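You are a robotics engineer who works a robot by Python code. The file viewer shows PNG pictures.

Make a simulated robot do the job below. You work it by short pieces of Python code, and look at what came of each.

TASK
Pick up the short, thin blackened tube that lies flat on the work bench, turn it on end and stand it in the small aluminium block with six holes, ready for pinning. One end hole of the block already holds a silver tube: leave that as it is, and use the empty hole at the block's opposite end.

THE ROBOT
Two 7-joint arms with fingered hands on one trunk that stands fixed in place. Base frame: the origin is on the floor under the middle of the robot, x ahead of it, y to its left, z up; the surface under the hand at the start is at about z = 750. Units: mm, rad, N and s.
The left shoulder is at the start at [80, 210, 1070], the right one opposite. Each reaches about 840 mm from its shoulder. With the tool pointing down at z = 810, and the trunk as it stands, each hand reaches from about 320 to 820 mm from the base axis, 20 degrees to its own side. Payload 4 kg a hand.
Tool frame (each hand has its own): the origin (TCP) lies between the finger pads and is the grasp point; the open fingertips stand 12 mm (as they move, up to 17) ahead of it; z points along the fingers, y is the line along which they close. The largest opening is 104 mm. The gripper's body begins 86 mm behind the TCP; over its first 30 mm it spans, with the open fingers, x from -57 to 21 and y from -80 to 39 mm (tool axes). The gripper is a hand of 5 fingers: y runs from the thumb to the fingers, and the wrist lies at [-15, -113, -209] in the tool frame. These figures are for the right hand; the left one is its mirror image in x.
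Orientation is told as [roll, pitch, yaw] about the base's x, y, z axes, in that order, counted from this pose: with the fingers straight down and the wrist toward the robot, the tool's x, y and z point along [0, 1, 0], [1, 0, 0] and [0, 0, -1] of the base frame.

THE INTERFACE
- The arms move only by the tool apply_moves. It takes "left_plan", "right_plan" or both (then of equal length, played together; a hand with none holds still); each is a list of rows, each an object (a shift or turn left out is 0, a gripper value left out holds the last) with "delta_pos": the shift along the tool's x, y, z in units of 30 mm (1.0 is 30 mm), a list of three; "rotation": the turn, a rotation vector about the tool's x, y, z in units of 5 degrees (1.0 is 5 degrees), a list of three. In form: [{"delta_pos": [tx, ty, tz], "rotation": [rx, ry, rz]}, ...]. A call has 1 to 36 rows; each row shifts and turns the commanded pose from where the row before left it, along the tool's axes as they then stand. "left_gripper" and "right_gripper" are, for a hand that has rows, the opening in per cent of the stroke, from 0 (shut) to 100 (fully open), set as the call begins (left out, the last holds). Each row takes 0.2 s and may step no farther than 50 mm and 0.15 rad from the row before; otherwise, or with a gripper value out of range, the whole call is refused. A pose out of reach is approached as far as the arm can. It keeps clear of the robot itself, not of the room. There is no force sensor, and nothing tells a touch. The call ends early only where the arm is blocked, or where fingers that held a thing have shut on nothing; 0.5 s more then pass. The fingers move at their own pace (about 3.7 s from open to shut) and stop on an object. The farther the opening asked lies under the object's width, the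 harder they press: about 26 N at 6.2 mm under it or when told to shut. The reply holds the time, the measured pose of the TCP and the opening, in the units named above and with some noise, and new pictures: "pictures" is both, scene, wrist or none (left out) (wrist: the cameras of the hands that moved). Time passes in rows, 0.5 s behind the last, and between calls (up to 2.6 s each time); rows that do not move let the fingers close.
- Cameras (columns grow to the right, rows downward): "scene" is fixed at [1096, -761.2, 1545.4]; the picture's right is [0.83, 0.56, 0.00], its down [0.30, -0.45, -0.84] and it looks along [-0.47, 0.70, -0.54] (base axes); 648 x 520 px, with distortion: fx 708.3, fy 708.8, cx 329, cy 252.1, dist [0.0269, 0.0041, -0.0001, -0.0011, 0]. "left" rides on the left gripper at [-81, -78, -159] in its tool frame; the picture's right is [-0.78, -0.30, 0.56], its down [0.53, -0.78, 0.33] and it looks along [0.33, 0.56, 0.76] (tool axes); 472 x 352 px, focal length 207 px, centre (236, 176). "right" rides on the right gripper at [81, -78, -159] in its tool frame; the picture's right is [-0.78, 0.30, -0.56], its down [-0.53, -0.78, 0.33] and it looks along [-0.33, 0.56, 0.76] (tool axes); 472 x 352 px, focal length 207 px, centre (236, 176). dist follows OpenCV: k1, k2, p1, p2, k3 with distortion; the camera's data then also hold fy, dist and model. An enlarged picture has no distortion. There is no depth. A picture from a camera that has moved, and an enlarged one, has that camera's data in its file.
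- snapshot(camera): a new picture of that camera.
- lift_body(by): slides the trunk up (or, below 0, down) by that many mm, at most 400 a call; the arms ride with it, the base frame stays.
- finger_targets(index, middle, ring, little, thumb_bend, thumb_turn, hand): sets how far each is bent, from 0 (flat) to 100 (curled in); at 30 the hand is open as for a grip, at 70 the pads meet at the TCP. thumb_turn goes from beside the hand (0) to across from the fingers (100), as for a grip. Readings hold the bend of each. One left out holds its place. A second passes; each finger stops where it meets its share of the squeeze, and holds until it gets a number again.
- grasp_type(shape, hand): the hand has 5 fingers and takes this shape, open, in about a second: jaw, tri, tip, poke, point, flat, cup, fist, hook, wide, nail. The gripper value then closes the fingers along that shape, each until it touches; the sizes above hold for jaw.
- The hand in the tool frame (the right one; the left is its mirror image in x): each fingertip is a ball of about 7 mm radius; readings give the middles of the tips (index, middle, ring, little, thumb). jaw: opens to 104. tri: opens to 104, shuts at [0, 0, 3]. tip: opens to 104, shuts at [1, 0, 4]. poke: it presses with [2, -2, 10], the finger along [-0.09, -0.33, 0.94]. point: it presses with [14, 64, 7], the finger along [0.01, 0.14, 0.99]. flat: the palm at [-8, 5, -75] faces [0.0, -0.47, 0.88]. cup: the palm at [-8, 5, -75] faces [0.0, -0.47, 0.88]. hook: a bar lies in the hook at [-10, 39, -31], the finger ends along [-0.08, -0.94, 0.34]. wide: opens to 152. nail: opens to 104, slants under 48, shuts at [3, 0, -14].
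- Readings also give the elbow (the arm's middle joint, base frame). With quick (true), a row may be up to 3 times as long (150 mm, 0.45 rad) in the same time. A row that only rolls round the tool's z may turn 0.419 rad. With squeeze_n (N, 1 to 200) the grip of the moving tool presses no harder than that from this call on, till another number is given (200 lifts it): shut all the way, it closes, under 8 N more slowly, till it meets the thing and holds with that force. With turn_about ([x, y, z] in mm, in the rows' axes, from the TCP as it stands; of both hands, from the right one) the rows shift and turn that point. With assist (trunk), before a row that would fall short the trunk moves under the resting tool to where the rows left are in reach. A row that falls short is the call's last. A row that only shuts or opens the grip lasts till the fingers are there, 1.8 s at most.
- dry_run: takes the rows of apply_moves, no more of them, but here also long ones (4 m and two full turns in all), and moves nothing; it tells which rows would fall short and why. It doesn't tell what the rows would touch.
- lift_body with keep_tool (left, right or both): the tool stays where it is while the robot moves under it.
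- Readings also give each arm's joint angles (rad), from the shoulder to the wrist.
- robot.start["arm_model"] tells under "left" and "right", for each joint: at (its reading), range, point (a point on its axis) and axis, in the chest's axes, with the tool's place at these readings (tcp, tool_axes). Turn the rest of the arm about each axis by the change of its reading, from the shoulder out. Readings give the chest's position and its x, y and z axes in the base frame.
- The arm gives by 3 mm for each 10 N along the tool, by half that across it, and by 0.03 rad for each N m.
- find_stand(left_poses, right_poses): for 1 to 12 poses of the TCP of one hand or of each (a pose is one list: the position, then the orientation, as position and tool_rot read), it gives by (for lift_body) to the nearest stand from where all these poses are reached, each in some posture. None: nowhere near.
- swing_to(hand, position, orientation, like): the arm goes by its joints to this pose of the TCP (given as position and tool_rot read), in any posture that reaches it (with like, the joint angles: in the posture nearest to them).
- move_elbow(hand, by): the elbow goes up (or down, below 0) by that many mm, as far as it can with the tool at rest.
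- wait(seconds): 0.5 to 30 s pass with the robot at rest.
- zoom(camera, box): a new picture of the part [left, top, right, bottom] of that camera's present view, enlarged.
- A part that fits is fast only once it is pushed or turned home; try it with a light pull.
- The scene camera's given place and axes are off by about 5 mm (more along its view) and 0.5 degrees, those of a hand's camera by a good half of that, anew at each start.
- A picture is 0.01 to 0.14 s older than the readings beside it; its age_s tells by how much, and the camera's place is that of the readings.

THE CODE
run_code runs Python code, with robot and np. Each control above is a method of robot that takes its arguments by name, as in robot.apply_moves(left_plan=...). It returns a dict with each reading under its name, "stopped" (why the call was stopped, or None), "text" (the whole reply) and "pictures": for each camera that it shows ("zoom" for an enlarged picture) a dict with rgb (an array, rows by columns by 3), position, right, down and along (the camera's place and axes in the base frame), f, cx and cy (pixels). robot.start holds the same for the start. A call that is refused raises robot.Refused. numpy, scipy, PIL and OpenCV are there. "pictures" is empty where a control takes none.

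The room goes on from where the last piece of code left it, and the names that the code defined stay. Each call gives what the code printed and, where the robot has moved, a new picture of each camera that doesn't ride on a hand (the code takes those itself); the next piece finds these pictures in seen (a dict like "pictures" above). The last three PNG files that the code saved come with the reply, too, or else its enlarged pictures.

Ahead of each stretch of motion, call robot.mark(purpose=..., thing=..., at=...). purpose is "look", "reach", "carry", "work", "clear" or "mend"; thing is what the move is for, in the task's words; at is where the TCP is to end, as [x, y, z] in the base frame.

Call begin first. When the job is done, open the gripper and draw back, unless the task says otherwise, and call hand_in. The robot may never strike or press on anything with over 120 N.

Request:
begin()

```text
The code runs in /workdir/runs/start0.
time: 0.0
left_position: [514.4, 292.6, 1051.3]
left_tool_rot: [0.0, 0.001, -0.001]
left_finger_gap: 103.7
left_shape: jaw
left_bend: [30.0, 30.0, 30.0, 30.0, 30.0, 97.0]
left_fingertips: [[-6.5, 58.1, 2.8], [10.7, 59.5, 3.7], [28.4, 59.8, 1.0], [42.2, 57.2, -19.8], [0.1, -59.0, 2.2]]
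left_joint angles: [0.749, 1.41, -0.545, 1.621, 0.927, -2.014, 0.363]
left_elbow: [286.0, 416.8, 1004.6]
right_position: [553.6, -269.7, 1060.4]
right_tool_rot: [0.002, 0.002, 0.0]
right_finger_gap: 103.8
right_shape: jaw
right_bend: [30.0, 30.0, 30.0, 30.0, 30.0, 97.0]
right_fingertips: [[5.9, 58.2, 2.2], [-10.5, 58.9, 3.4], [-27.8, 59.3, 0.2], [-42.9, 57.2, -19.0], [-0.8, -58.5, 1.9]]
right_joint angles: [0.559, 1.424, -0.469, 1.475, 0.74, -2.016, 0.295]
right_elbow: [325.3, -373.7, 1007.7]
trunk travel left (down, up): [-445.0, 395.0]
chest position: [3.8, -0.6, 1069.5]
chest axes: [[1.0, -0.0002, -0.003], [0.0002, 1.0, -0.0001], [0.003, 0.0001, 1.0]]
at 0 s; pictures: scene
```

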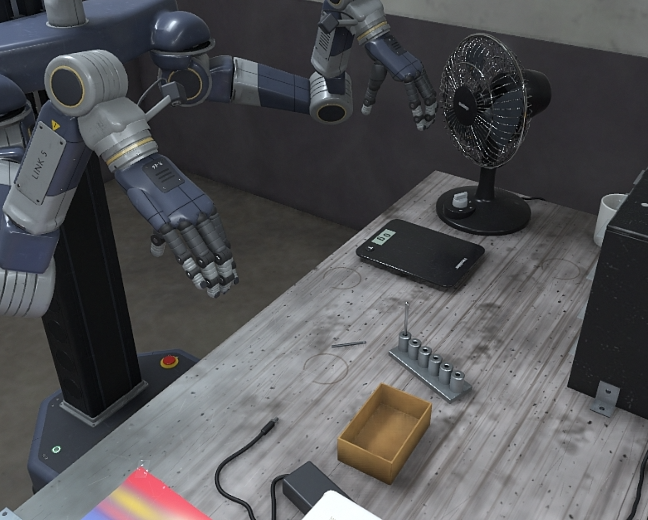

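```python
print(robot.start.keys())
print(robot.start['arm_model'])
from PIL import Image
z=robot.zoom(camera='scene',box=[310,280,490,420])
p=z['pictures']['zoom']
print({k:v for k,v in p.items() if k!='rgb'}, p['rgb'].shape)
Image.fromarray(p['rgb']).save('z1.png')
for c in ['left','right']:
    s=robot.snapshot(camera=c)
    q=s['pictures'][c]
    print({k:v for k,v in q.items() if k!='rgb'})
    Image.fromarray(q['rgb']).resize((944,704)).save(c+'.png')
print({k:v for k,v in robot.start['pictures']['scene'].items() if k!='rgb'})
```

```text
dict_keys(['stopped', 'text', 'time', 'left_position', 'left_tool_rot', 'left_finger_gap', 'left_shape', 'left_bend', 'left_fingertips', 'left_joint angles', 'left_elbow', 'right_position', 'right_tool_rot', 'right_finger_gap', 'right_shape', 'right_bend', 'right_fingertips', 'right_joint angles', 'right_elbow', 'trunk travel left (down, up)', 'chest position', 'chest axes', 'pictures', 'arm_model'])
{'left': {'at': [0.74875, 1.4104, -0.54419, 1.62193, 0.92729, -2.01481, 0.36268], 'range': [[-1.8675, 1.8675], [-1.15192, 2.16421], [-2.56563, 2.56563], [0.03491, 2.56563], [-2.86234, 2.86234], [-2.00713, 2.00713], [-3.00197, 3.00197]], 'point': [[76.6, 209.8, 70.4], [76.8, 209.8, 0.4], [141.9, 270.3, -13.8], [284.9, 417.2, -63.8], [309.6, 373.3, 20.4], [393.7, 307.9, 194.3], [436.0, 307.9, 138.6]], 'axis': [[-0.003, -0.0001, 1.0], [0.6807, -0.7325, 0.0019], [-0.7236, -0.672, 0.1574], [0.5234, -0.6829, -0.5097], [-0.4125, 0.3204, -0.8528], [-0.2825, -0.935, -0.2146], [-0.6049, 0.0, 0.7963]], 'slides': [False, False, False, False, False, False, False], 'tcp': [508.0, 293.0, -14.4], 'tool_axes': [[0.0, 1.0, 0.0], [1.0, 0.0, 0.0038], [0.0038, 0.0, -1.0]]}, 'right': {'at': [0.55868, 1.42436, -0.46932, 1.47445, 0.73985, -2.01551, 0.29548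], 'range': [[-1.8675, 1.8675], [-1.15192, 2.16421], [-2.56563, 2.56563], [0.03491, 2.56563], [-2.86234, 2.86234], [-2.00713, 2.00713], [-3.00197, 3.00197]], 'point': [[76.6, -210.2, 70.3], [76.8, -210.2, 0.3], [152.3, -257.3, -12.6], [321.6, -373.7, -60.4], [346.6, -337.5, 27.2], [433.6, -284.0, 203.8], [476.0, -283.9, 148.1]], 'axis': [[0.003, 0.0001, -1.0], [-0.53, -0.848, -0.0017], [0.8393, -0.5243, -0.1435], [-0.4181, -0.7914, 0.446], [0.4266, 0.2625, 0.8655], [0.2319, -0.9567, 0.1758], [0.6057, 0.0006, -0.7957]], 'slides': [False, False, False, False, False, False, False], 'tcp': [548.1, -268.8, -4.9], 'tool_axes': [[-0.0002, 1.0, 0.0007], [1.0, 0.0002, 0.0049], [0.0049, 0.0007, -1.0]]}}
{'position': array([1096. , -761.2, 1545.4]), 'right': array([0.8296, 0.5583, 0.    ]), 'down': array([ 0.3035, -0.451 , -0.8393]), 'along': array([-0.4686,  0.6963, -0.5436]), 'f': 2551.3, 'cx': 68.5, 'cy': -92.2, 'age_s': 0.066} (520, 648, 3)
{'position': array([ 435.6,  211.4, 1210.8]), 'right': array([-0.2983, -0.776 , -0.5558]), 'down': array([-0.777 ,  0.5356, -0.3307]), 'along': array([ 0.5543,  0.3332, -0.7627]), 'f': 207.1, 'cx': 236.0, 'cy': 176.0, 'age_s': 0.016}
{'position': array([ 476. , -188.5, 1220.5]), 'right': array([ 0.2971, -0.7759,  0.5564]), 'down': array([-0.7766, -0.5355, -0.332 ]), 'along': array([ 0.5555, -0.3334, -0.7617]), 'f': 207.1, 'cx': 236.0, 'cy': 176.0, 'age_s': 0.03}
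{'position': array([1096. , -761.2, 1545.4]), 'right': array([0.8296, 0.5583, 0.    ]), 'down': array([ 0.3035, -0.451 , -0.8393]), 'along': array([-0.4686,  0.6963, -0.5436]), 'f': 708.3, 'cx': 329.0, 'cy': 252.1, 'fy': 708.8, 'dist': array([ 0.0269,  0.0041, -0.0001, -0.0011,  0.    ]), 'model': 'radial', 'age_s': 0.066}
at 0 s; pictures: z1.png, left.png, right.png
```

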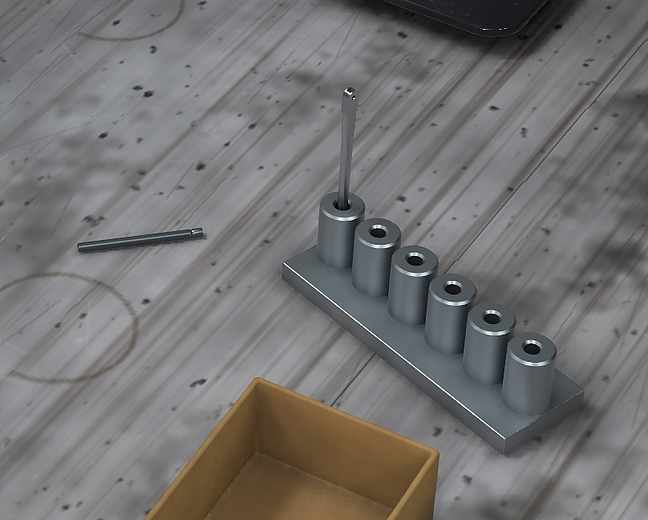

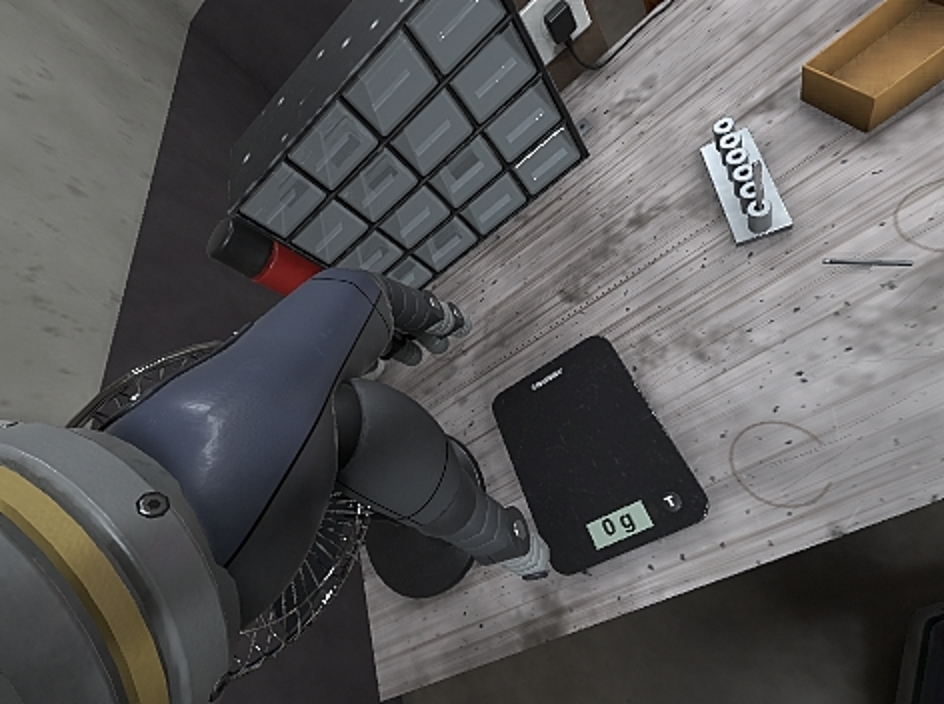

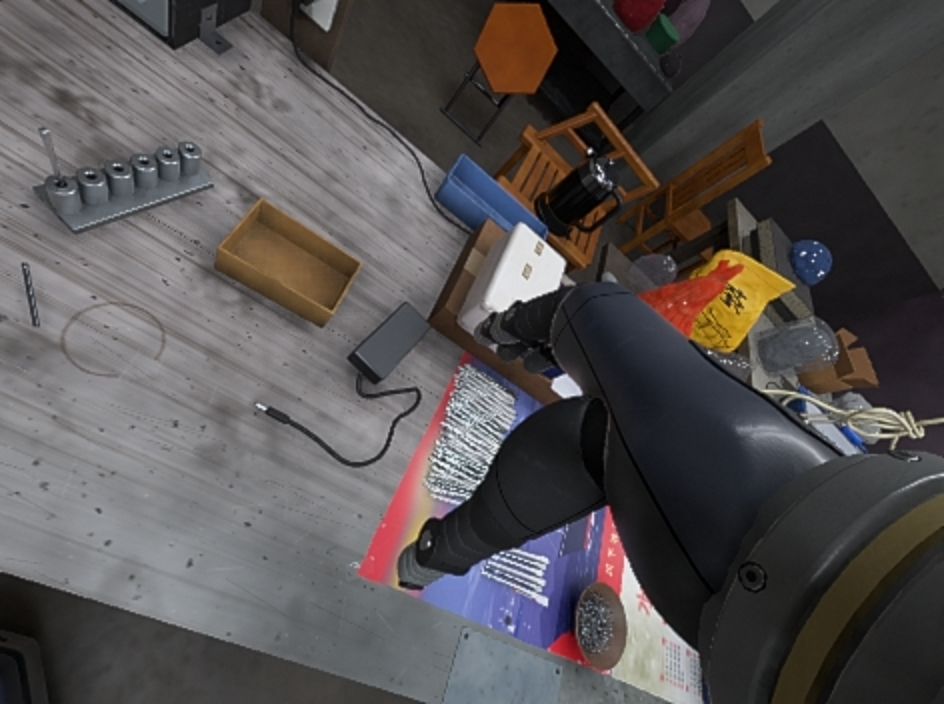

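```python
import cv2
P={}
def zoom(cam,box,name,scale=1):
    z=robot.zoom(camera=cam,box=box); p=z['pictures']['zoom']; P[name]=p
    im=Image.fromarray(p['rgb'])
    if scale!=1: im=im.resize((int(im.width*scale),int(im.height*scale)),Image.BICUBIC)
    im.save(name+'.png'); print(name,p['rgb'].shape,p['f'],p['cx'],p['cy']); return p
zoom('scene',[322,322,377,366],'s_tube')
zoom('left',[400,106,466,156],'l_tube')
zoom('right',[0,122,66,172],'r_tube')
```

```text
s_tube (520, 648, 3) 8353.2 81.9 -823.0
l_tube (352, 472, 3) 1458.1 -1150.9 492.8
r_tube (352, 472, 3) 1458.1 1661.4 380.2
at 0 s; pictures: s_tube.png, l_tube.png, r_tube.png
```

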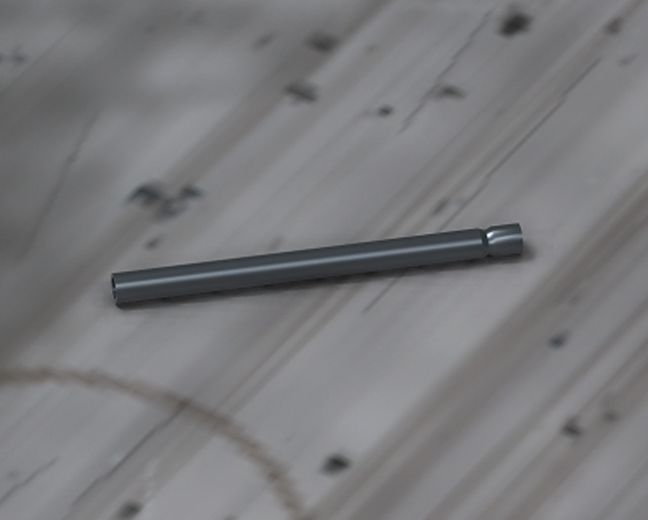

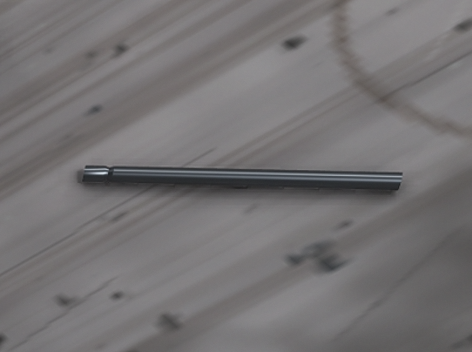

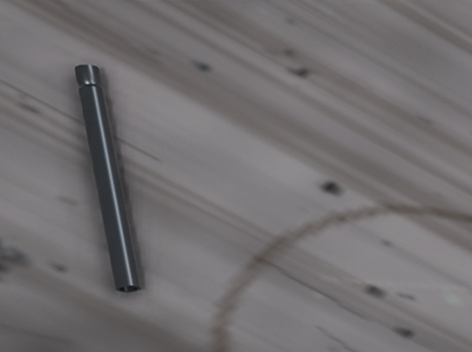

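```python
zoom('scene',[365,292,505,405],'s_blk')
zoom('left',[323,52,423,127],'l_blk')
zoom('right',[10,52,110,127],'r_blk')
```

```text
s_blk (520, 648, 3) 3263.5 -164.1 -183.5
l_blk (352, 472, 3) 972.1 -407.0 582.0
r_blk (352, 472, 3) 972.1 1062.0 582.0
at 0 s; pictures: s_blk.png, l_blk.png, r_blk.png
```

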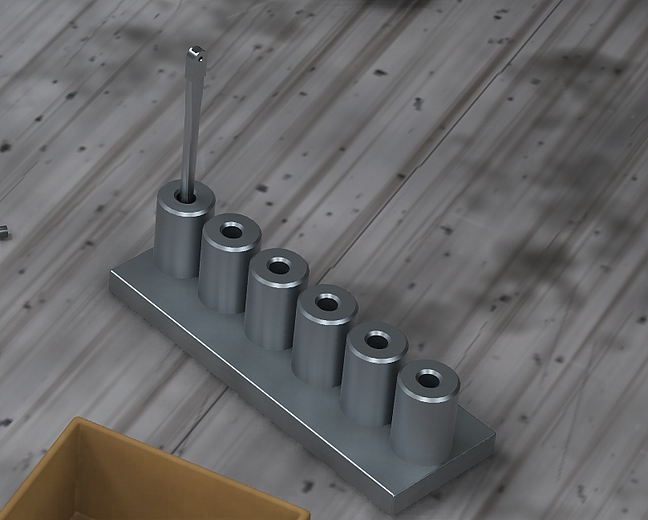

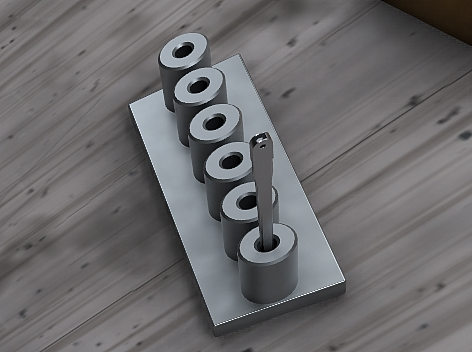

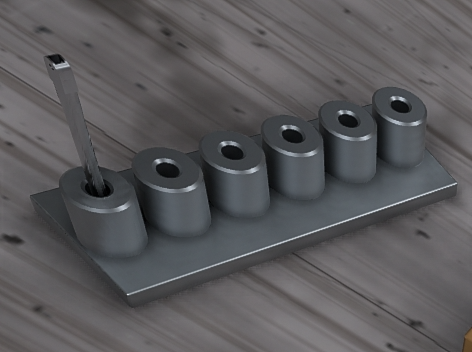

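```python
def ray(p,u,v):
    d=p['along']+p['right']*(u-p['cx'])/p['f']+p['down']*(v-p['cy'])/p.get('fy',p['f'])
    return np.array(p['position'],float),d/np.linalg.norm(d)
def tri(obs):
    A=np.zeros((3,3));b=np.zeros(3);R=[]
    for n,u,v in obs:
        o,d=ray(P[n] if isinstance(n,str) else n,u,v);M=np.eye(3)-np.outer(d,d);A+=M;b+=M@o;R.append((o,M))
    x=np.linalg.solve(A,b)
    return x,[round(float(np.linalg.norm(M@(x-o))),2) for o,M in R]
def proj(p,x):
    d=np.array(x)-p['position'];z=d@p['along']
    return np.array([p['cx']+p['f']*(d@p['right'])/z,p['cy']+p.get('fy',p['f'])*(d@p['down'])/z])
def onz(p,u,v,z):
    o,d=ray(p,u,v);return o+d*(z-o[2])/d[2]
np.set_printoptions(precision=2,suppress=True)
F={'tubeA(neck)':[('s_tube',521,239),('l_tube',84,173),('r_tube',87,67)],
'tubeB':[('s_tube',114,289),('l_tube',402,181),('r_tube',128,288)],
'h6':[('s_blk',428,378.5),('l_blk',183,49),('r_blk',400,105)],
'h5':[('s_blk',376.5,340.5),('l_blk',199,86),('r_blk',348,119)],
'h4':[('s_blk',326.5,302.5),('l_blk',215.5,123),('r_blk',292,134)],
'h3':[('s_blk',278.5,266),('l_blk',232,162),('r_blk',231.5,150)],
'h2':[('s_blk',231.5,230.5),('r_blk',166,168)],
'silvertop':[('s_blk',197,49),('l_blk',260,138),('r_blk',55,60)],
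'cornerA':[('s_blk',109,270.5),('l_blk',345,281),('r_blk',128,294)],
'cornerB':[('s_blk',393,497),('l_blk',239,54),('r_blk',457,183)],
'cornerC':[('s_blk',495,433),('l_blk',129,103)],
'spot':[('s_tube',336,464),('l_tube',293,43),('r_tube',330,188)],
}
for k,o in F.items(): print(k,*tri(o))
zoom('scene',[394,294,422,316],'s_top')
zoom('scene',[348,331,376,353],'s_neck')
zoom('scene',[441,364,475,392],'s_h6')
```

```text
tubeA(neck) [623.68  40.16 756.07] [8.95, 3.54, 5.82]
tubeB [581.05  -2.11 756.99] [8.74, 3.34, 5.96]
h6 [802.3   16.78 792.44] [8.15, 3.12, 5.24]
h5 [779.5   24.45 792.01] [8.3, 3.51, 4.99]
h4 [756.67  32.01 792.17] [8.46, 3.68, 5.02]
h3 [734.04  39.75 792.14] [8.58, 3.78, 5.07]
h2 [712.97  49.83 790.85] [6.88, 6.88]
silvertop [688.95  55.28 857.27] [8.81, 3.09, 6.04]
cornerA [670.29  35.07 763.06] [8.44, 3.25, 5.55]
cornerB [805.34  -9.89 762.07] [8.05, 3.38, 4.84]
cornerC [821.71  37.63 764.99] [5.83, 5.83]
spot [626.29 -13.49 754.5 ] [8.63, 3.11, 5.91]
s_top (520, 648, 3) 10983.2 -900.9 -559.6
s_neck (520, 648, 3) 10983.2 -188.1 -1132.5
s_h6 (520, 648, 3) 10983.2 -1674.6 -1688.1
at 0 s; pictures: s_top.png, s_neck.png, s_h6.png
```

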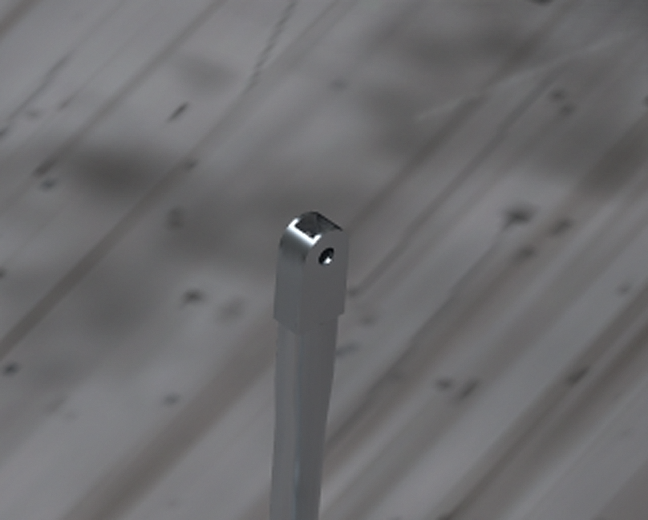

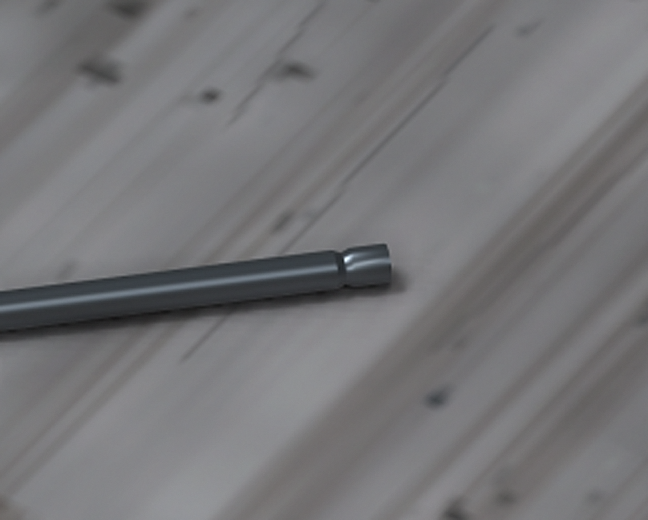

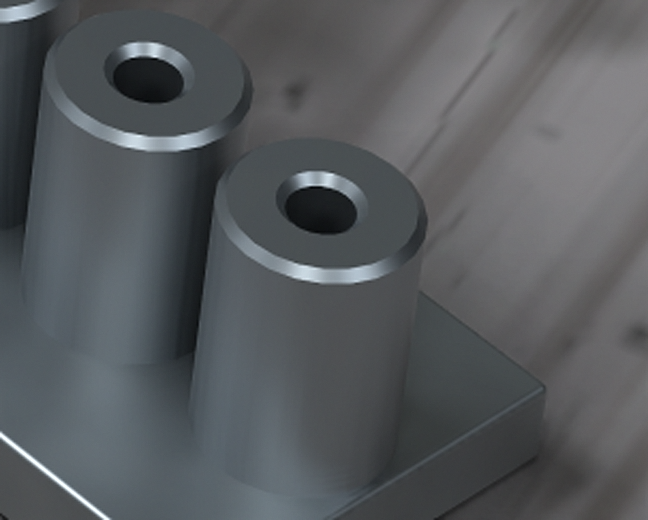

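```python
zoom('scene',[320,370,470,490],'s_box',1.5)
zoom('scene',[130,205,260,309],'s_rh',1.5)
zoom('scene',[0,30,360,319],'s_rarm',1.5)
```

```text
s_box (520, 648, 3) 3064.4 38.6 -507.5
s_rh (520, 648, 3) 3544.4 992.7 235.1
s_rarm (520, 648, 3) 1277.2 590.2 399.0
at 0 s; pictures: s_box.png, s_rh.png, s_rarm.png
```

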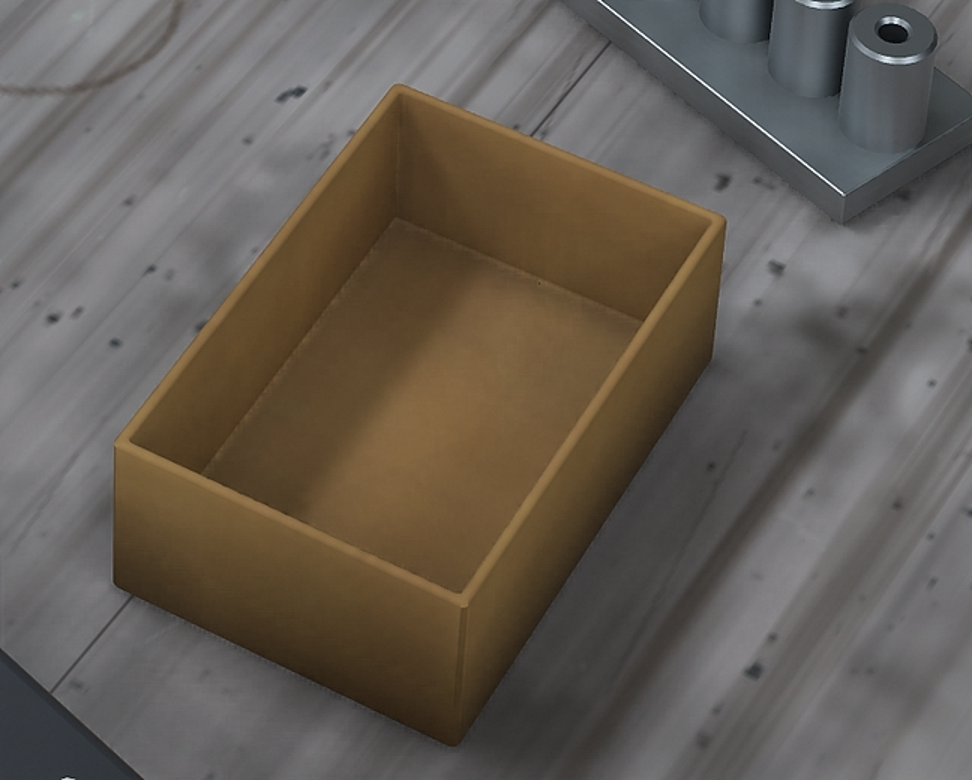

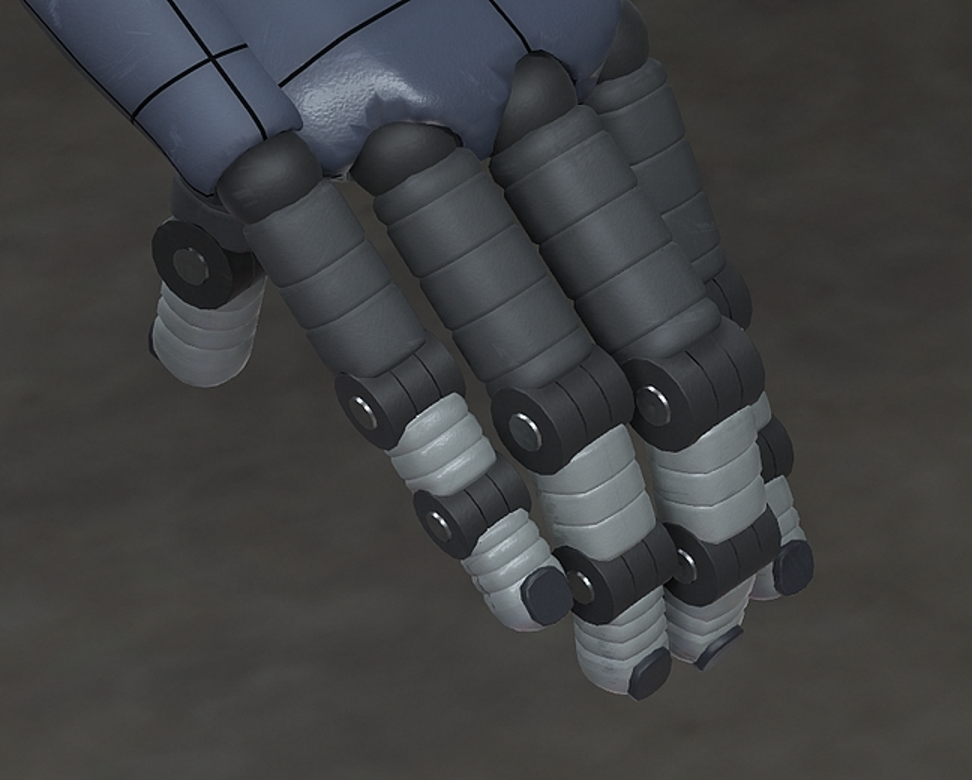

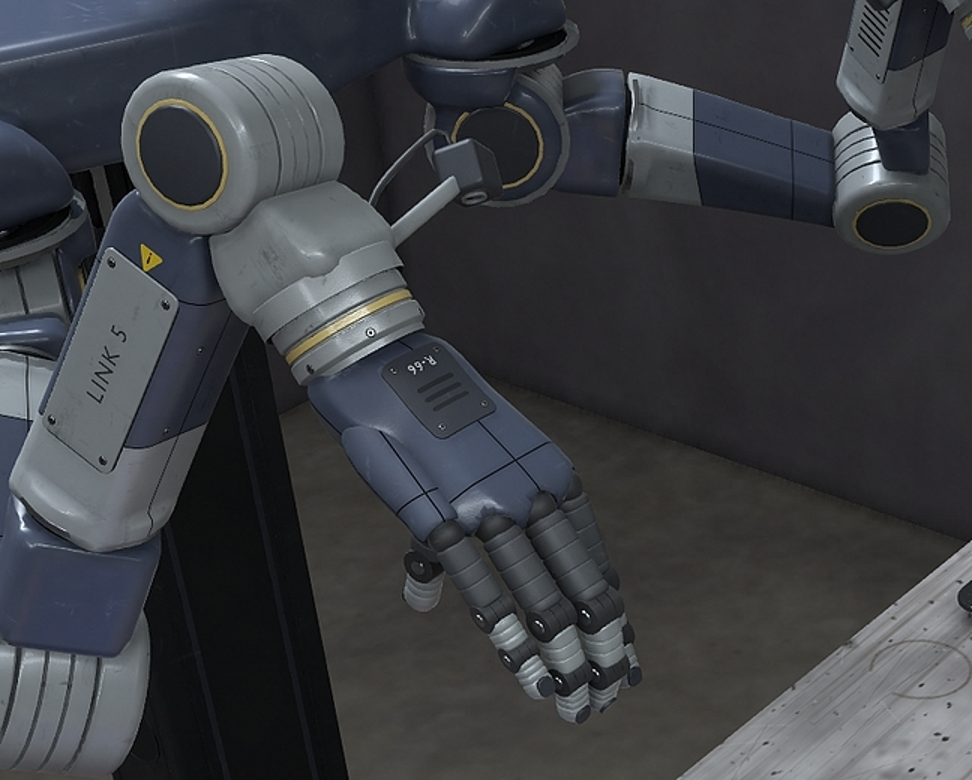

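```python
zoom('right',[95,92,195,167],'r_box',1.5)
zoom('left',[372,0,472,75],'l_box',1.5)
zoom('scene',[280,0,460,144],'s_lh',1.5)
```

```text
r_box (352, 472, 3) 972.1 663.1 394.2
l_box (352, 472, 3) 972.1 -635.6 826.0
s_lh (520, 648, 3) 2552.5 176.2 906.5
at 0 s; pictures: r_box.png, l_box.png, s_lh.png
```

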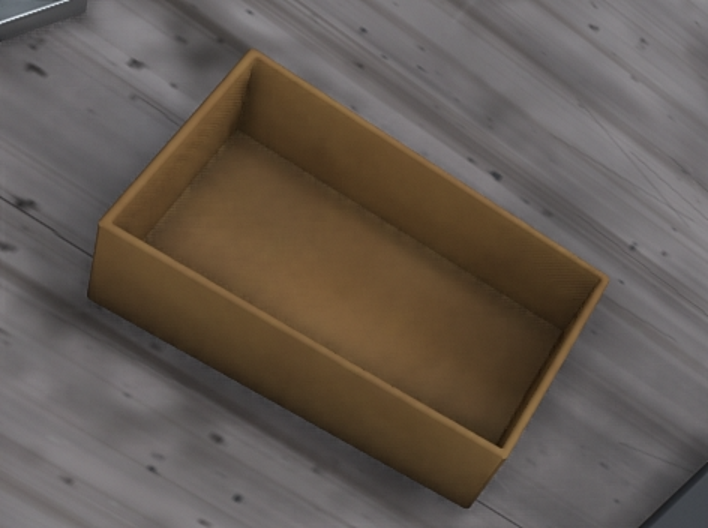

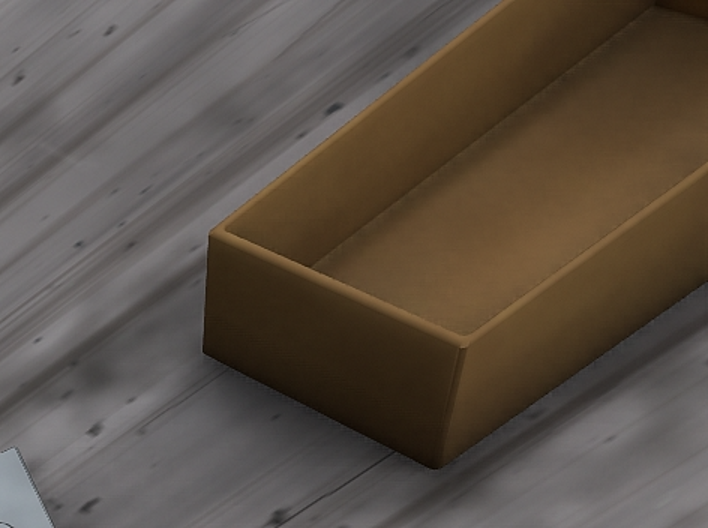

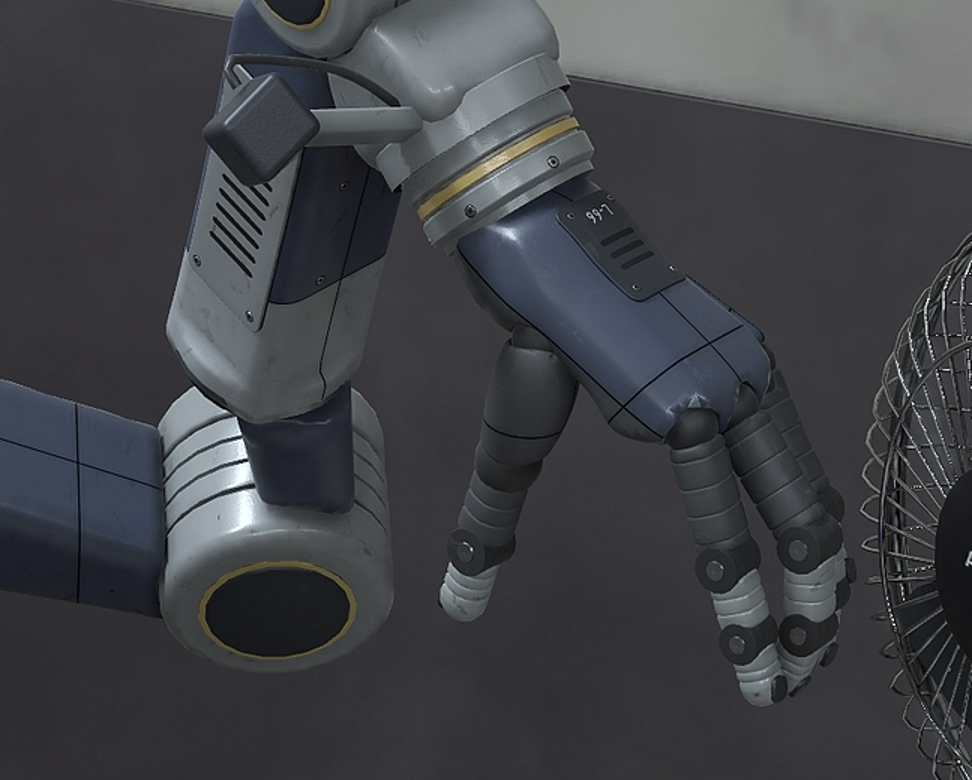

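```python
from scipy.spatial.transform import Rotation as Ro
from scipy.optimize import least_squares
R0=np.array([[0,1,0],[1,0,0],[0,0,-1.]]).T
def Rof(rpy): return Ro.from_euler('xyz',rpy).as_matrix()@R0
def rpyof(R): return Ro.from_matrix(R@R0.T).as_euler('xyz')
st=robot.start
def pose(r,h): return np.array(r[h+'_position'],float),Rof(r[h+'_tool_rot'])
def tips(r,h):
    p,R=pose(r,h); return p+np.array(r[h+'_fingertips'])@R.T
k=1/1.5
F['boxNL']=[('s_box',398*k,86*k),('r_box',101*k,223*k),('l_box',465*k,345*k)]
F['boxFL']=[('s_box',722*k,218*k),('r_box',252*k,50*k),('l_box',211*k,233*k)]
F['boxNR']=[('s_box',117*k,443*k),('r_box',505*k,456*k)]
F['boxFR']=[('s_box',465*k,604*k),('r_box',607*k,279*k)]
F['boxNRb']=[('s_box',115*k,584*k),('r_box',469*k,506*k)]
F['spot2']=[('s_box',291*k,94*k),('r_box',8*k,199*k)]
F['spot3']=[('s_box',722*k,182*k),('r_box',37*k,69*k)]
anch=[('s_rh',203*k,341*k,tips(st,'right')[4]),('s_lh',463*k,598*k,tips(st,'left')[4]),('s_lh',759*k,685*k,tips(st,'left')[0]),('s_rh',525*k,592*k,tips(st,'right')[3]),('s_rh',618*k,654*k,tips(st,'right')[2])]
for n,u,v,x in anch: print(n,(u,v),proj(P[n],x), (proj(P[n],x)-[u,v])*np.linalg.norm(x-P[n]['position'])/P[n]['f'])
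def adj(p,d):
    q=dict(p);Rm=Ro.from_rotvec(d[3:]).as_matrix()
    q['position']=p['position']+d[:3]
    for a in('right','down','along'): q[a]=Rm@p[a]
    return q
names=list(F); X0=np.array([tri(F[n])[0] for n in names])
ci={'s':0,'l':1,'r':2}
def res(v):
    D=v[:18].reshape(3,6);X=v[18:].reshape(-1,3);r=[]
    for n,x in zip(names,X):
        for im,u,w in F[n]:
            p=adj(P[im],D[ci[im[0]]]); r+=list((proj(p,x)-[u,w])*((x-p['position'])@p['along'])/p['f']/0.35)
    for im,u,w,x in anch:
        p=adj(P[im],D[0]); r+=list((proj(p,x)-[u,w])*((x-p['position'])@p['along'])/p['f']/1.0)
    r+=list(D[0,:3]/4)+list(D[0,3:]/0.007)
    for i in(1,2): r+=list(D[i,:3]/2)+list(D[i,3:]/0.004)
    return np.array(r)
s=least_squares(res,np.r_[np.zeros(18),X0.ravel()],loss='soft_l1',x_scale='jac')
D=s.x[:18].reshape(3,6);print(D[:,:3],np.degrees(D[:,3:]),s.cost)
X=dict(zip(names,s.x[18:].reshape(-1,3)))
for n in names: print(n,X[n])
sc=adj(st['pictures']['scene'],D[0])
for n,u,v in[('cab',568,386),('cab2',648,416),('scale1',356,255),('scale2',452,291),('scale3',487,254),('fan',483,212),('edge',437,171),('edge2',20,505)]: print(n,onz(sc,u,v,752))
```

```text
s_rh (135.33333333333331, 227.33333333333331) [ 96.3  254.57] [-10.09   7.04]
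s_lh (308.66666666666663, 398.66666666666663) [287.75 410.68] [-10.89   6.26]
s_lh (506.0, 456.66666666666663) [484.58 467.44] [-10.67   5.37]
s_rh (350.0, 394.66666666666663) [313.15 421.61] [-8.41  6.15]
s_rh (412.0, 436.0) [374.16 460.14] [-8.83  5.63]
[[-0.84 -5.46 -0.96]
 [-0.07 -0.25  0.14]
 [ 0.41  1.13  3.38]] [[-0.15 -0.07  0.33]
 [ 0.24 -0.14 -0.05]
 [ 0.06  0.06 -0.05]] 112.81758333119272
tubeA(neck) [622.64  38.97 752.98]
tubeB [579.95  -3.46 753.  ]
h6 [801.42  15.46 790.98]
h5 [778.59  23.13 790.48]
h4 [755.74  30.68 790.56]
h3 [733.07  38.42 790.43]
h2 [710.4   46.15 790.34]
silvertop [687.75  53.78 856.03]
cornerA [669.46  33.86 760.38]
cornerB [804.75 -11.2  760.18]
cornerC [820.34  34.69 761.05]
spot [625.52 -14.85 750.87]
boxNL [715.94 -70.43 794.83]
boxFL [798.18 -66.03 794.99]
boxNR [ 722.36 -197.95  795.22]
boxFR [ 804.95 -193.45  794.66]
boxNRb [ 722.82 -198.47  751.88]
spot2 [685.03 -65.23 771.98]
spot3 [775.3  -14.69 751.35]
cab [943.14 129.76 752.  ]
cab2 [1064.32  134.4   752.  ]
scale1 [461.69 259.83 752.  ]
scale2 [678.06 257.42 752.  ]
scale3 [680.65 413.31 752.  ]
fan [603.06 568.22 752.  ]
edge [424.33 693.57 752.  ]
edge2 [ 417.02 -498.95  752.  ]
at 0 s; pictures: none, as the robot has not moved
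```

```python
del F['spot2']
names=list(F); X0=np.array([tri(F[n])[0] for n in names])
s=least_squares(res,np.r_[np.zeros(18),X0.ravel()],x_scale='jac')
D=s.x[:18].reshape(3,6);print(D[:,:3],np.degrees(D[:,3:]),s.cost)
X=dict(zip(names,s.x[18:].reshape(-1,3)))
for n in names: print(n,X[n])
print(res(s.x))
AM=st['arm_model']
def fk(h,q,cp=None,ca=None):
    m=AM[h]
    cp=np.array(st['chest position']) if cp is None else np.array(cp)
    ca=np.array(st['chest axes']).T if ca is None else np.array(ca).T
    R=np.eye(3);t=np.zeros(3);pts=[]
    for i in range(7):
        a=np.array(m['axis'][i]);a=a/np.linalg.norm(a);p=np.array(m['point'][i])
        pts.append(R@p+t)
        Ri=Ro.from_rotvec(a*(q[i]-m['at'][i])).as_matrix()
        t=R@(p-Ri@p)+t;R=R@Ri
    return cp+ca@(R@np.array(m['tcp'])+t),ca@R@np.array(m['tool_axes']).T,cp+np.array(pts)@ca.T
print(fk('right',st['right_joint angles']))
import inspect
print([a for a in dir(robot) if not a.startswith('_')])
```

```text
[[-0.94 -5.38 -1.01]
 [-0.37  0.04 -0.19]
 [ 0.43  1.53  3.22]] [[-0.15 -0.08  0.34]
 [ 0.25 -0.15 -0.04]
 [ 0.06  0.08 -0.05]] 13.385610043146857
tubeA(neck) [622.49  39.35 752.67]
tubeB [579.8   -3.08 752.68]
h6 [801.3   15.82 790.67]
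h5 [778.47  23.5  790.16]
h4 [755.6   31.06 790.24]
h3 [732.92  38.8  790.13]
h2 [710.27  46.53 790.04]
silvertop [687.55  54.11 855.62]
cornerA [669.3   34.22 760.07]
cornerB [804.64 -10.83 759.84]
cornerC [820.23  35.06 760.72]
spot [625.35 -14.49 750.51]
boxNL [715.81 -70.07 794.5 ]
boxFL [798.07 -65.67 794.66]
boxNR [ 722.24 -197.61  794.85]
boxFR [ 804.84 -193.11  794.28]
boxNRb [ 722.69 -198.13  751.5 ]
spot3 [775.18 -14.31 751.  ]
[-0.39 -0.07 -0.24  0.07  0.17 -0.11 -0.47 -0.09 -0.21  0.1   0.17 -0.2
  0.16 -0.13  0.59  0.63  0.42 -0.57  0.09 -0.06 -0.31 -0.39 -0.25  0.52
 -0.1  -0.01 -0.64 -0.66 -0.37  0.76 -0.2  -0.06 -0.83 -0.75 -0.35  0.91
  0.11 -0.11  0.02  0.14 -0.19  0.98  0.9   0.47 -0.06 -1.54  1.11  0.22
  0.74 -0.24 -0.59  0.26  0.19 -0.42 -0.24  0.    0.21  0.54 -0.18  0.07
 -0.17 -0.07 -0.23  0.16  0.3   0.42  0.14 -0.76 -0.28 -0.23  0.36  0.01
 -0.22  0.18  0.21 -0.06  0.12 -0.2   0.34  0.26  0.02 -0.01  0.01  0.02
 -0.49  0.29 -0.13 -0.54  0.68 -0.31  0.2   0.72 -0.13  0.11 -0.03 -0.15
 -0.51  0.58  0.45 -0.16  0.18 -0.69  0.15  0.11 -0.28 -0.45 -0.23 -1.35
 -0.25 -0.37 -0.2   0.84 -0.18  0.02 -0.09  1.09 -0.67 -0.17  0.22  0.77
  1.61  0.25  0.36 -0.23]
(array([ 551.65, -269.63, 1062.9 ]), array([[-0.,  1.,  0.],
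       [ 1.,  0.,  0.],
       [ 0.,  0., -1.]]), array([[  80.57, -210.81, 1139.59],
       [  80.56, -210.82, 1069.59],
       [ 155.99, -257.95, 1056.44],
       [ 325.08, -374.43, 1008.06],
       [ 350.32, -338.25, 1095.6 ],
       [ 437.82, -284.8 , 1271.97],
       [ 480.04, -284.71, 1216.14]]))
['Refused', 'start']
at 0 s; pictures: none, as the robot has not moved
```

```python
A=X['tubeA(neck)'];B=X['tubeB'];H=X['h6'].copy();H[2]=790.3
d=A-B;d[2]=0;L=np.linalg.norm(d);d/=L;ez=np.array([0,0,1.])
def Rpick(al,d=d):
    a=np.radians(al);z=-np.cos(a)*ez+np.sin(a)*d;x=np.cos(a)*d+np.sin(a)*ez
    return np.c_[x,np.cross(z,x),z]
def Rplace(al,phi):
    a=np.radians(al);f=np.array([np.cos(np.radians(phi)),np.sin(np.radians(phi)),0])
    z=np.cos(a)*f-np.sin(a)*ez;x=-np.cos(a)*ez-np.sin(a)*f
    return np.c_[x,np.cross(z,x),z]
def rows_from(p0,Rs0,path):
    rows=[];p,R=p0,Rs0
    for p1,R1 in path:
        rows.append({'delta_pos':(R.T@(p1-p)/30).tolist(),'rotation':(np.degrees(Ro.from_matrix(R.T@R1).as_rotvec())/5).tolist()});p,R=p1,R1
    return rows
def slerp(Ra,Rb,t): return Ra@Ro.from_rotvec(t*Ro.from_matrix(Ra.T@Rb).as_rotvec()).as_matrix()
def line(p0,Ra,p1,Rb,n): return [(p0+(p1-p0)*t,slerp(Ra,Rb,t)) for t in np.arange(1,n+1)/n]
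def ik(h,p,R,q0,cp=None,w=1.0):
    rg=np.array(AM[h]['range']);q0=np.clip(q0,rg[:,0]+1e-3,rg[:,1]-1e-3)
    def f(q):
        pp,RR,pts=fk(h,q,cp)
        return np.r_[pp-p,300*Ro.from_matrix(R.T@RR).as_rotvec(),w*(q-q0)]
    s=least_squares(f,q0,bounds=(rg[:,0],rg[:,1]));return s.x,np.linalg.norm(s.fun[:6])
p0,Rs=pose(st,'left')
g=np.array([-3,0,-11.])
G=B+d*22
al=30
Rp=Rpick(al);pp=G-Rp@g
for phi in(-55,-65,-75):
    Rl=Rplace(al,phi);pl=H+ez*20-Rl@g
    path=line(p0,Rs,pp+ez*30,Rp,10)+line(pp+ez*30,Rp,pp,Rp,1)+line(pp,Rp,pp+ez*150,Rp,3)+line(pp+ez*150,Rp,pl+ez*100,Rl,12)+line(pl+ez*100,Rl,pl,Rl,3)
    q=np.array(st['left_joint angles'])
    print('phi',phi)
    for i,(p,R) in enumerate(path):
        q,e=ik('left',p,R,q)
        if i in(4,10,13,19,25,28): print(i,q,round(e,2),fk('left',q)[2][[3,5]].ravel())
    r=robot.dry_run(left_plan=rows_from(p0,Rs,path));print(r)
zoom('scene',[410,110,440,134],'s_ln')
zoom('left',[190,130,250,190],'l_fing')
zoom('left',[230,245,290,305],'l_thumb')
```

```text
phi -55
4 [ 0.57  1.13 -0.96  1.76  0.63 -1.63  0.25] 0.0 [ 296.23  365.78  930.21  427.98  166.4  1112.67]
10 [ 0.27  0.95 -1.31  1.39  0.3  -1.12  0.15] 0.0 [308.33 292.55 891.74 456.12  34.02 933.22]
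13 [ 0.22  1.23 -1.12  1.49  0.55 -1.42  0.06] 0.0 [ 350.12  287.82  961.76  456.11   34.02 1083.22]
19 [ 0.17  1.1  -0.8   1.18  0.49 -1.04  0.62] 0.0 [ 335.27  268.09  920.86  543.27   96.75 1054.19]
25 [-0.03  1.08 -0.48  0.77  0.24 -0.63  1.44] 0.0 [337.42 209.95 913.1  604.77  98.6  993.87]
28 [-0.07  0.99 -0.48  0.58  0.19 -0.37  1.46] 0.0 [322.41 201.86 890.94 604.77  98.6  893.87]
{'stopped': None, 'text': 'every row is in reach\nleft fingertips at the last pose, as now bent (base frame): [[856.0, 39.0, 807.0], [852.0, 46.0, 792.0], [846.0, 56.0, 779.0], [830.0, 74.0, 776.0], [758.0, -25.0, 803.0]]', 'every row is in reach': '', 'left fingertips at the last pose, as now bent (base frame)': [[856.0, 39.0, 807.0], [852.0, 46.0, 792.0], [846.0, 56.0, 779.0], [830.0, 74.0, 776.0], [758.0, -25.0, 803.0]], 'pictures': {}}
phi -65
4 [ 0.57  1.13 -0.96  1.76  0.63 -1.63  0.25] 0.0 [ 296.23  365.78  930.21  427.98  166.4  1112.67]
10 [ 0.27  0.95 -1.31  1.39  0.3  -1.12  0.15] 0.0 [308.33 292.55 891.74 456.12  34.02 933.22]
13 [ 0.22  1.23 -1.12  1.49  0.55 -1.42  0.06] 0.0 [ 350.12  287.82  961.76  456.11   34.02 1083.22]
19 [ 0.18  1.13 -0.78  1.12  0.63 -1.05  0.48] 0.0 [ 339.5   269.92  929.12  556.7   108.95 1060.67]
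25 [ 0.01  1.13 -0.48  0.68  0.66 -0.6   1.  ] 0.0 [343.96 222.44 924.98 622.13 131.47 993.87]
28 [-0.03  1.05 -0.47  0.47  0.89 -0.36  0.7 ] 0.01 [332.04 209.81 904.61 622.13 131.47 893.87]
{'stopped': None, 'text': 'every row is in reach\nleft fingertips at the last pose, as now bent (base frame): [[858.0, 29.0, 807.0], [856.0, 36.0, 792.0], [852.0, 48.0, 779.0], [839.0, 68.0, 776.0], [751.0, -17.0, 802.0]]', 'every row is in reach': '', 'left fingertips at the last pose, as now bent (base frame)': [[858.0, 29.0, 807.0], [856.0, 36.0, 792.0], [852.0, 48.0, 779.0], [839.0, 68.0, 776.0], [751.0, -17.0, 802.0]], 'pictures': {}}
phi -75
4 [ 0.57  1.13 -0.96  1.76  0.63 -1.63  0.25] 0.0 [ 296.23  365.78  930.21  427.98  166.4  1112.67]
10 [ 0.27  0.95 -1.31  1.39  0.3  -1.12  0.15] 0.0 [308.33 292.55 891.74 456.12  34.02 933.22]
13 [ 0.22  1.23 -1.12  1.49  0.55 -1.42  0.06] 0.0 [ 350.12  287.82  961.76  456.11   34.02 1083.22]
19 [ 0.17  1.17 -0.76  1.05  0.75 -1.06  0.33] 0.0 [ 344.41  269.52  938.39  571.11  119.42 1066.76]
25 [ 0.02  1.21 -0.43  0.5   1.05 -0.65  0.52] 0.0 [354.56 222.56 946.22 644.94 160.83 993.87]
28 [-0.06  1.17 -0.25  0.2   1.31 -0.5   0.01] 0.01 [349.45 198.   935.26 644.92 160.83 893.87]
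{'stopped': None, 'text': 'every row is in reach\nleft fingertips at the last pose, as now bent (base frame): [[860.0, 18.0, 807.0], [859.0, 26.0, 792.0], [857.0, 38.0, 779.0], [848.0, 60.0, 776.0], [746.0, -8.0, 802.0]]', 'every row is in reach': '', 'left fingertips at the last pose, as now bent (base frame)': [[860.0, 18.0, 807.0], [859.0, 26.0, 792.0], [857.0, 38.0, 779.0], [848.0, 60.0, 776.0], [746.0, -8.0, 802.0]], 'pictures': {}}
s_ln (520, 648, 3) 10983.2 -1163.3 2273.0
l_fing (352, 472, 3) 1215.1 329.9 269.9
l_thumb (352, 472, 3) 1215.1 95.2 -404.8
at 0 s; pictures: scene, s_ln.png, l_fing.png, l_thumb.png
```

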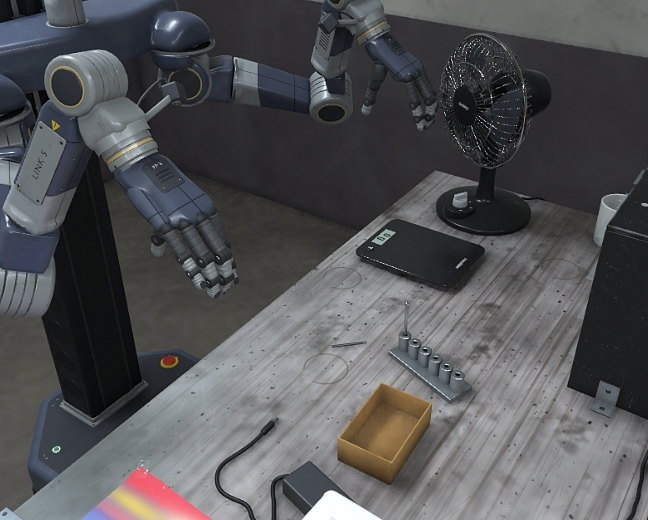

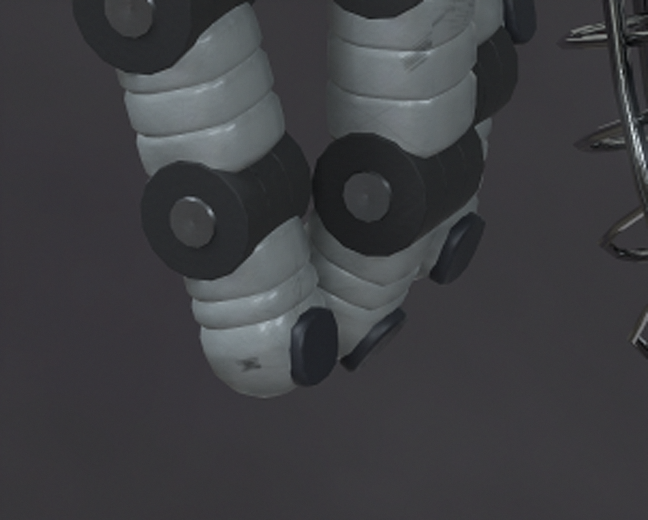

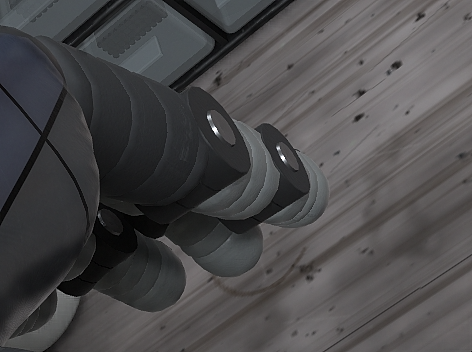

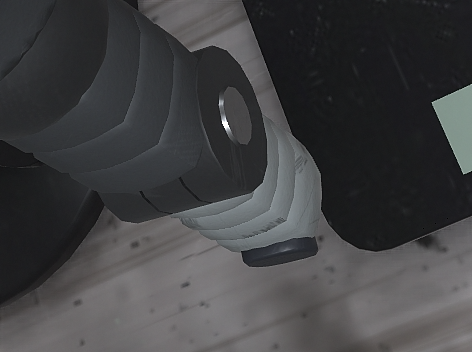

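```python
def ease(n):
    t=np.arange(1,n+1)/n;return 3*t**2-2*t**3
def smooth(p0,Ra,p1,Rb,n): return [(p0+(p1-p0)*t,slerp(Ra,Rb,t)) for t in ease(n)]
def bez(ctrl,t):
    c=[np.array(x,float) for x in ctrl]
    while len(c)>1: c=[a+(b-a)*t for a,b in zip(c[:-1],c[1:])]
    return c[0]
def show(r):
    for k in('stopped','time','left_position','left_tool_rot','left_finger_gap','left_bend','left_fingertips','left_joint angles','left_elbow','chest position','right_position'): print(k,r.get(k))
    print('tips base',tips(r,'left')[[0,4]])
al=25
G=B+d*17
Rp=Rpick(al);ph=G-Rp@g+ez*24
robot.mark(purpose='reach',thing='blackened tube',at=(G-Rp@g).tolist())
r=robot.grasp_type(shape='nail',hand='left');show(r)
p0,Rs=pose(r,'left')
path=[(bez([p0,ph+ez*110,ph],t),slerp(Rs,Rp,min(1,t*1.08))) for t in ease(18)]
rows=rows_from(p0,Rs,path)
print(max(np.linalg.norm(x['delta_pos'])*30 for x in rows))
r=robot.apply_moves(left_plan=rows,left_gripper=16,pictures='wrist');show(r)
print(ph,rpyof(Rp))
R1=r
def zat(cam,x,w,name,pic,scale=1):
    u,v=proj(pic,x);hh=w*(520/648 if cam=='scene' else 352/472)
    W,Hh=(648,520) if cam=='scene' else (472,352)
    l=int(np.clip(round(u-w/2),0,W-w));t=int(np.clip(round(v-hh/2),0,Hh-hh))
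    return zoom(cam,[l,t,l+int(w),t+int(round(hh))],name,scale)
zat('scene',G+ez*14,70,'s1',sc,1.5)
zat('left',G+ez*14,110,'l1',r['pictures']['left'],2)
zat('right',G+ez*14,66,'r1',robot.snapshot(camera='right')['pictures']['right'],2)
```

```text
stopped None
time 0.9
left_position [514.3, 292.6, 1051.0]
left_tool_rot [0.0, 0.003, -0.001]
left_finger_gap 103.5
left_bend [31.0, 90.0, 92.0, 92.0, 30.0, 97.0]
left_fingertips [[0.2, 58.1, 3.2], [8.8, -2.5, -42.1], [25.1, -8.0, -49.1], [35.8, -8.9, -55.9], [0.1, -59.0, 2.2]]
left_joint angles [0.749, 1.41, -0.545, 1.621, 0.927, -2.016, 0.363]
left_elbow [286.0, 416.8, 1004.6]
chest position [3.8, -0.7, 1069.5]
right_position [553.7, -269.6, 1060.1]
tips base [[ 572.39  292.74 1047.63]
 [ 455.29  292.76 1048.98]]
39.30119897886664
stopped None
time 5.3
left_position [596.2, 15.1, 769.7]
left_tool_rot [0.438, 0.001, -0.788]
left_finger_gap 16.9
left_bend [73.0, 93.0, 95.0, 96.0, 50.0, 100.0]
left_fingertips [[-3.2, 16.3, -14.5], [8.8, -3.8, -47.4], [25.9, -7.8, -54.9], [37.2, -8.3, -62.7], [-1.6, -16.1, -14.5]]
left_joint angles [0.314, 1.141, -1.442, 1.424, 0.541, -1.108, 0.257]
left_elbow [329.9, 314.5, 941.0]
chest position [2.1, -1.4, 1067.8]
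right_position [555.1, -269.0, 1060.7]
tips base [[601.29  -2.85 781.46]
 [579.47  21.15 782.17]]
[597.08  14.09 767.98] [ 0.44  0.   -0.79]
s1 (520, 648, 3) 6556.2 203.7 -543.8
l1 (352, 472, 3) 888.7 206.0 25.8
r1 (352, 472, 3) 1481.2 1687.8 372.7
at 5 s; pictures: scene, s1.png, l1.png, r1.png
```

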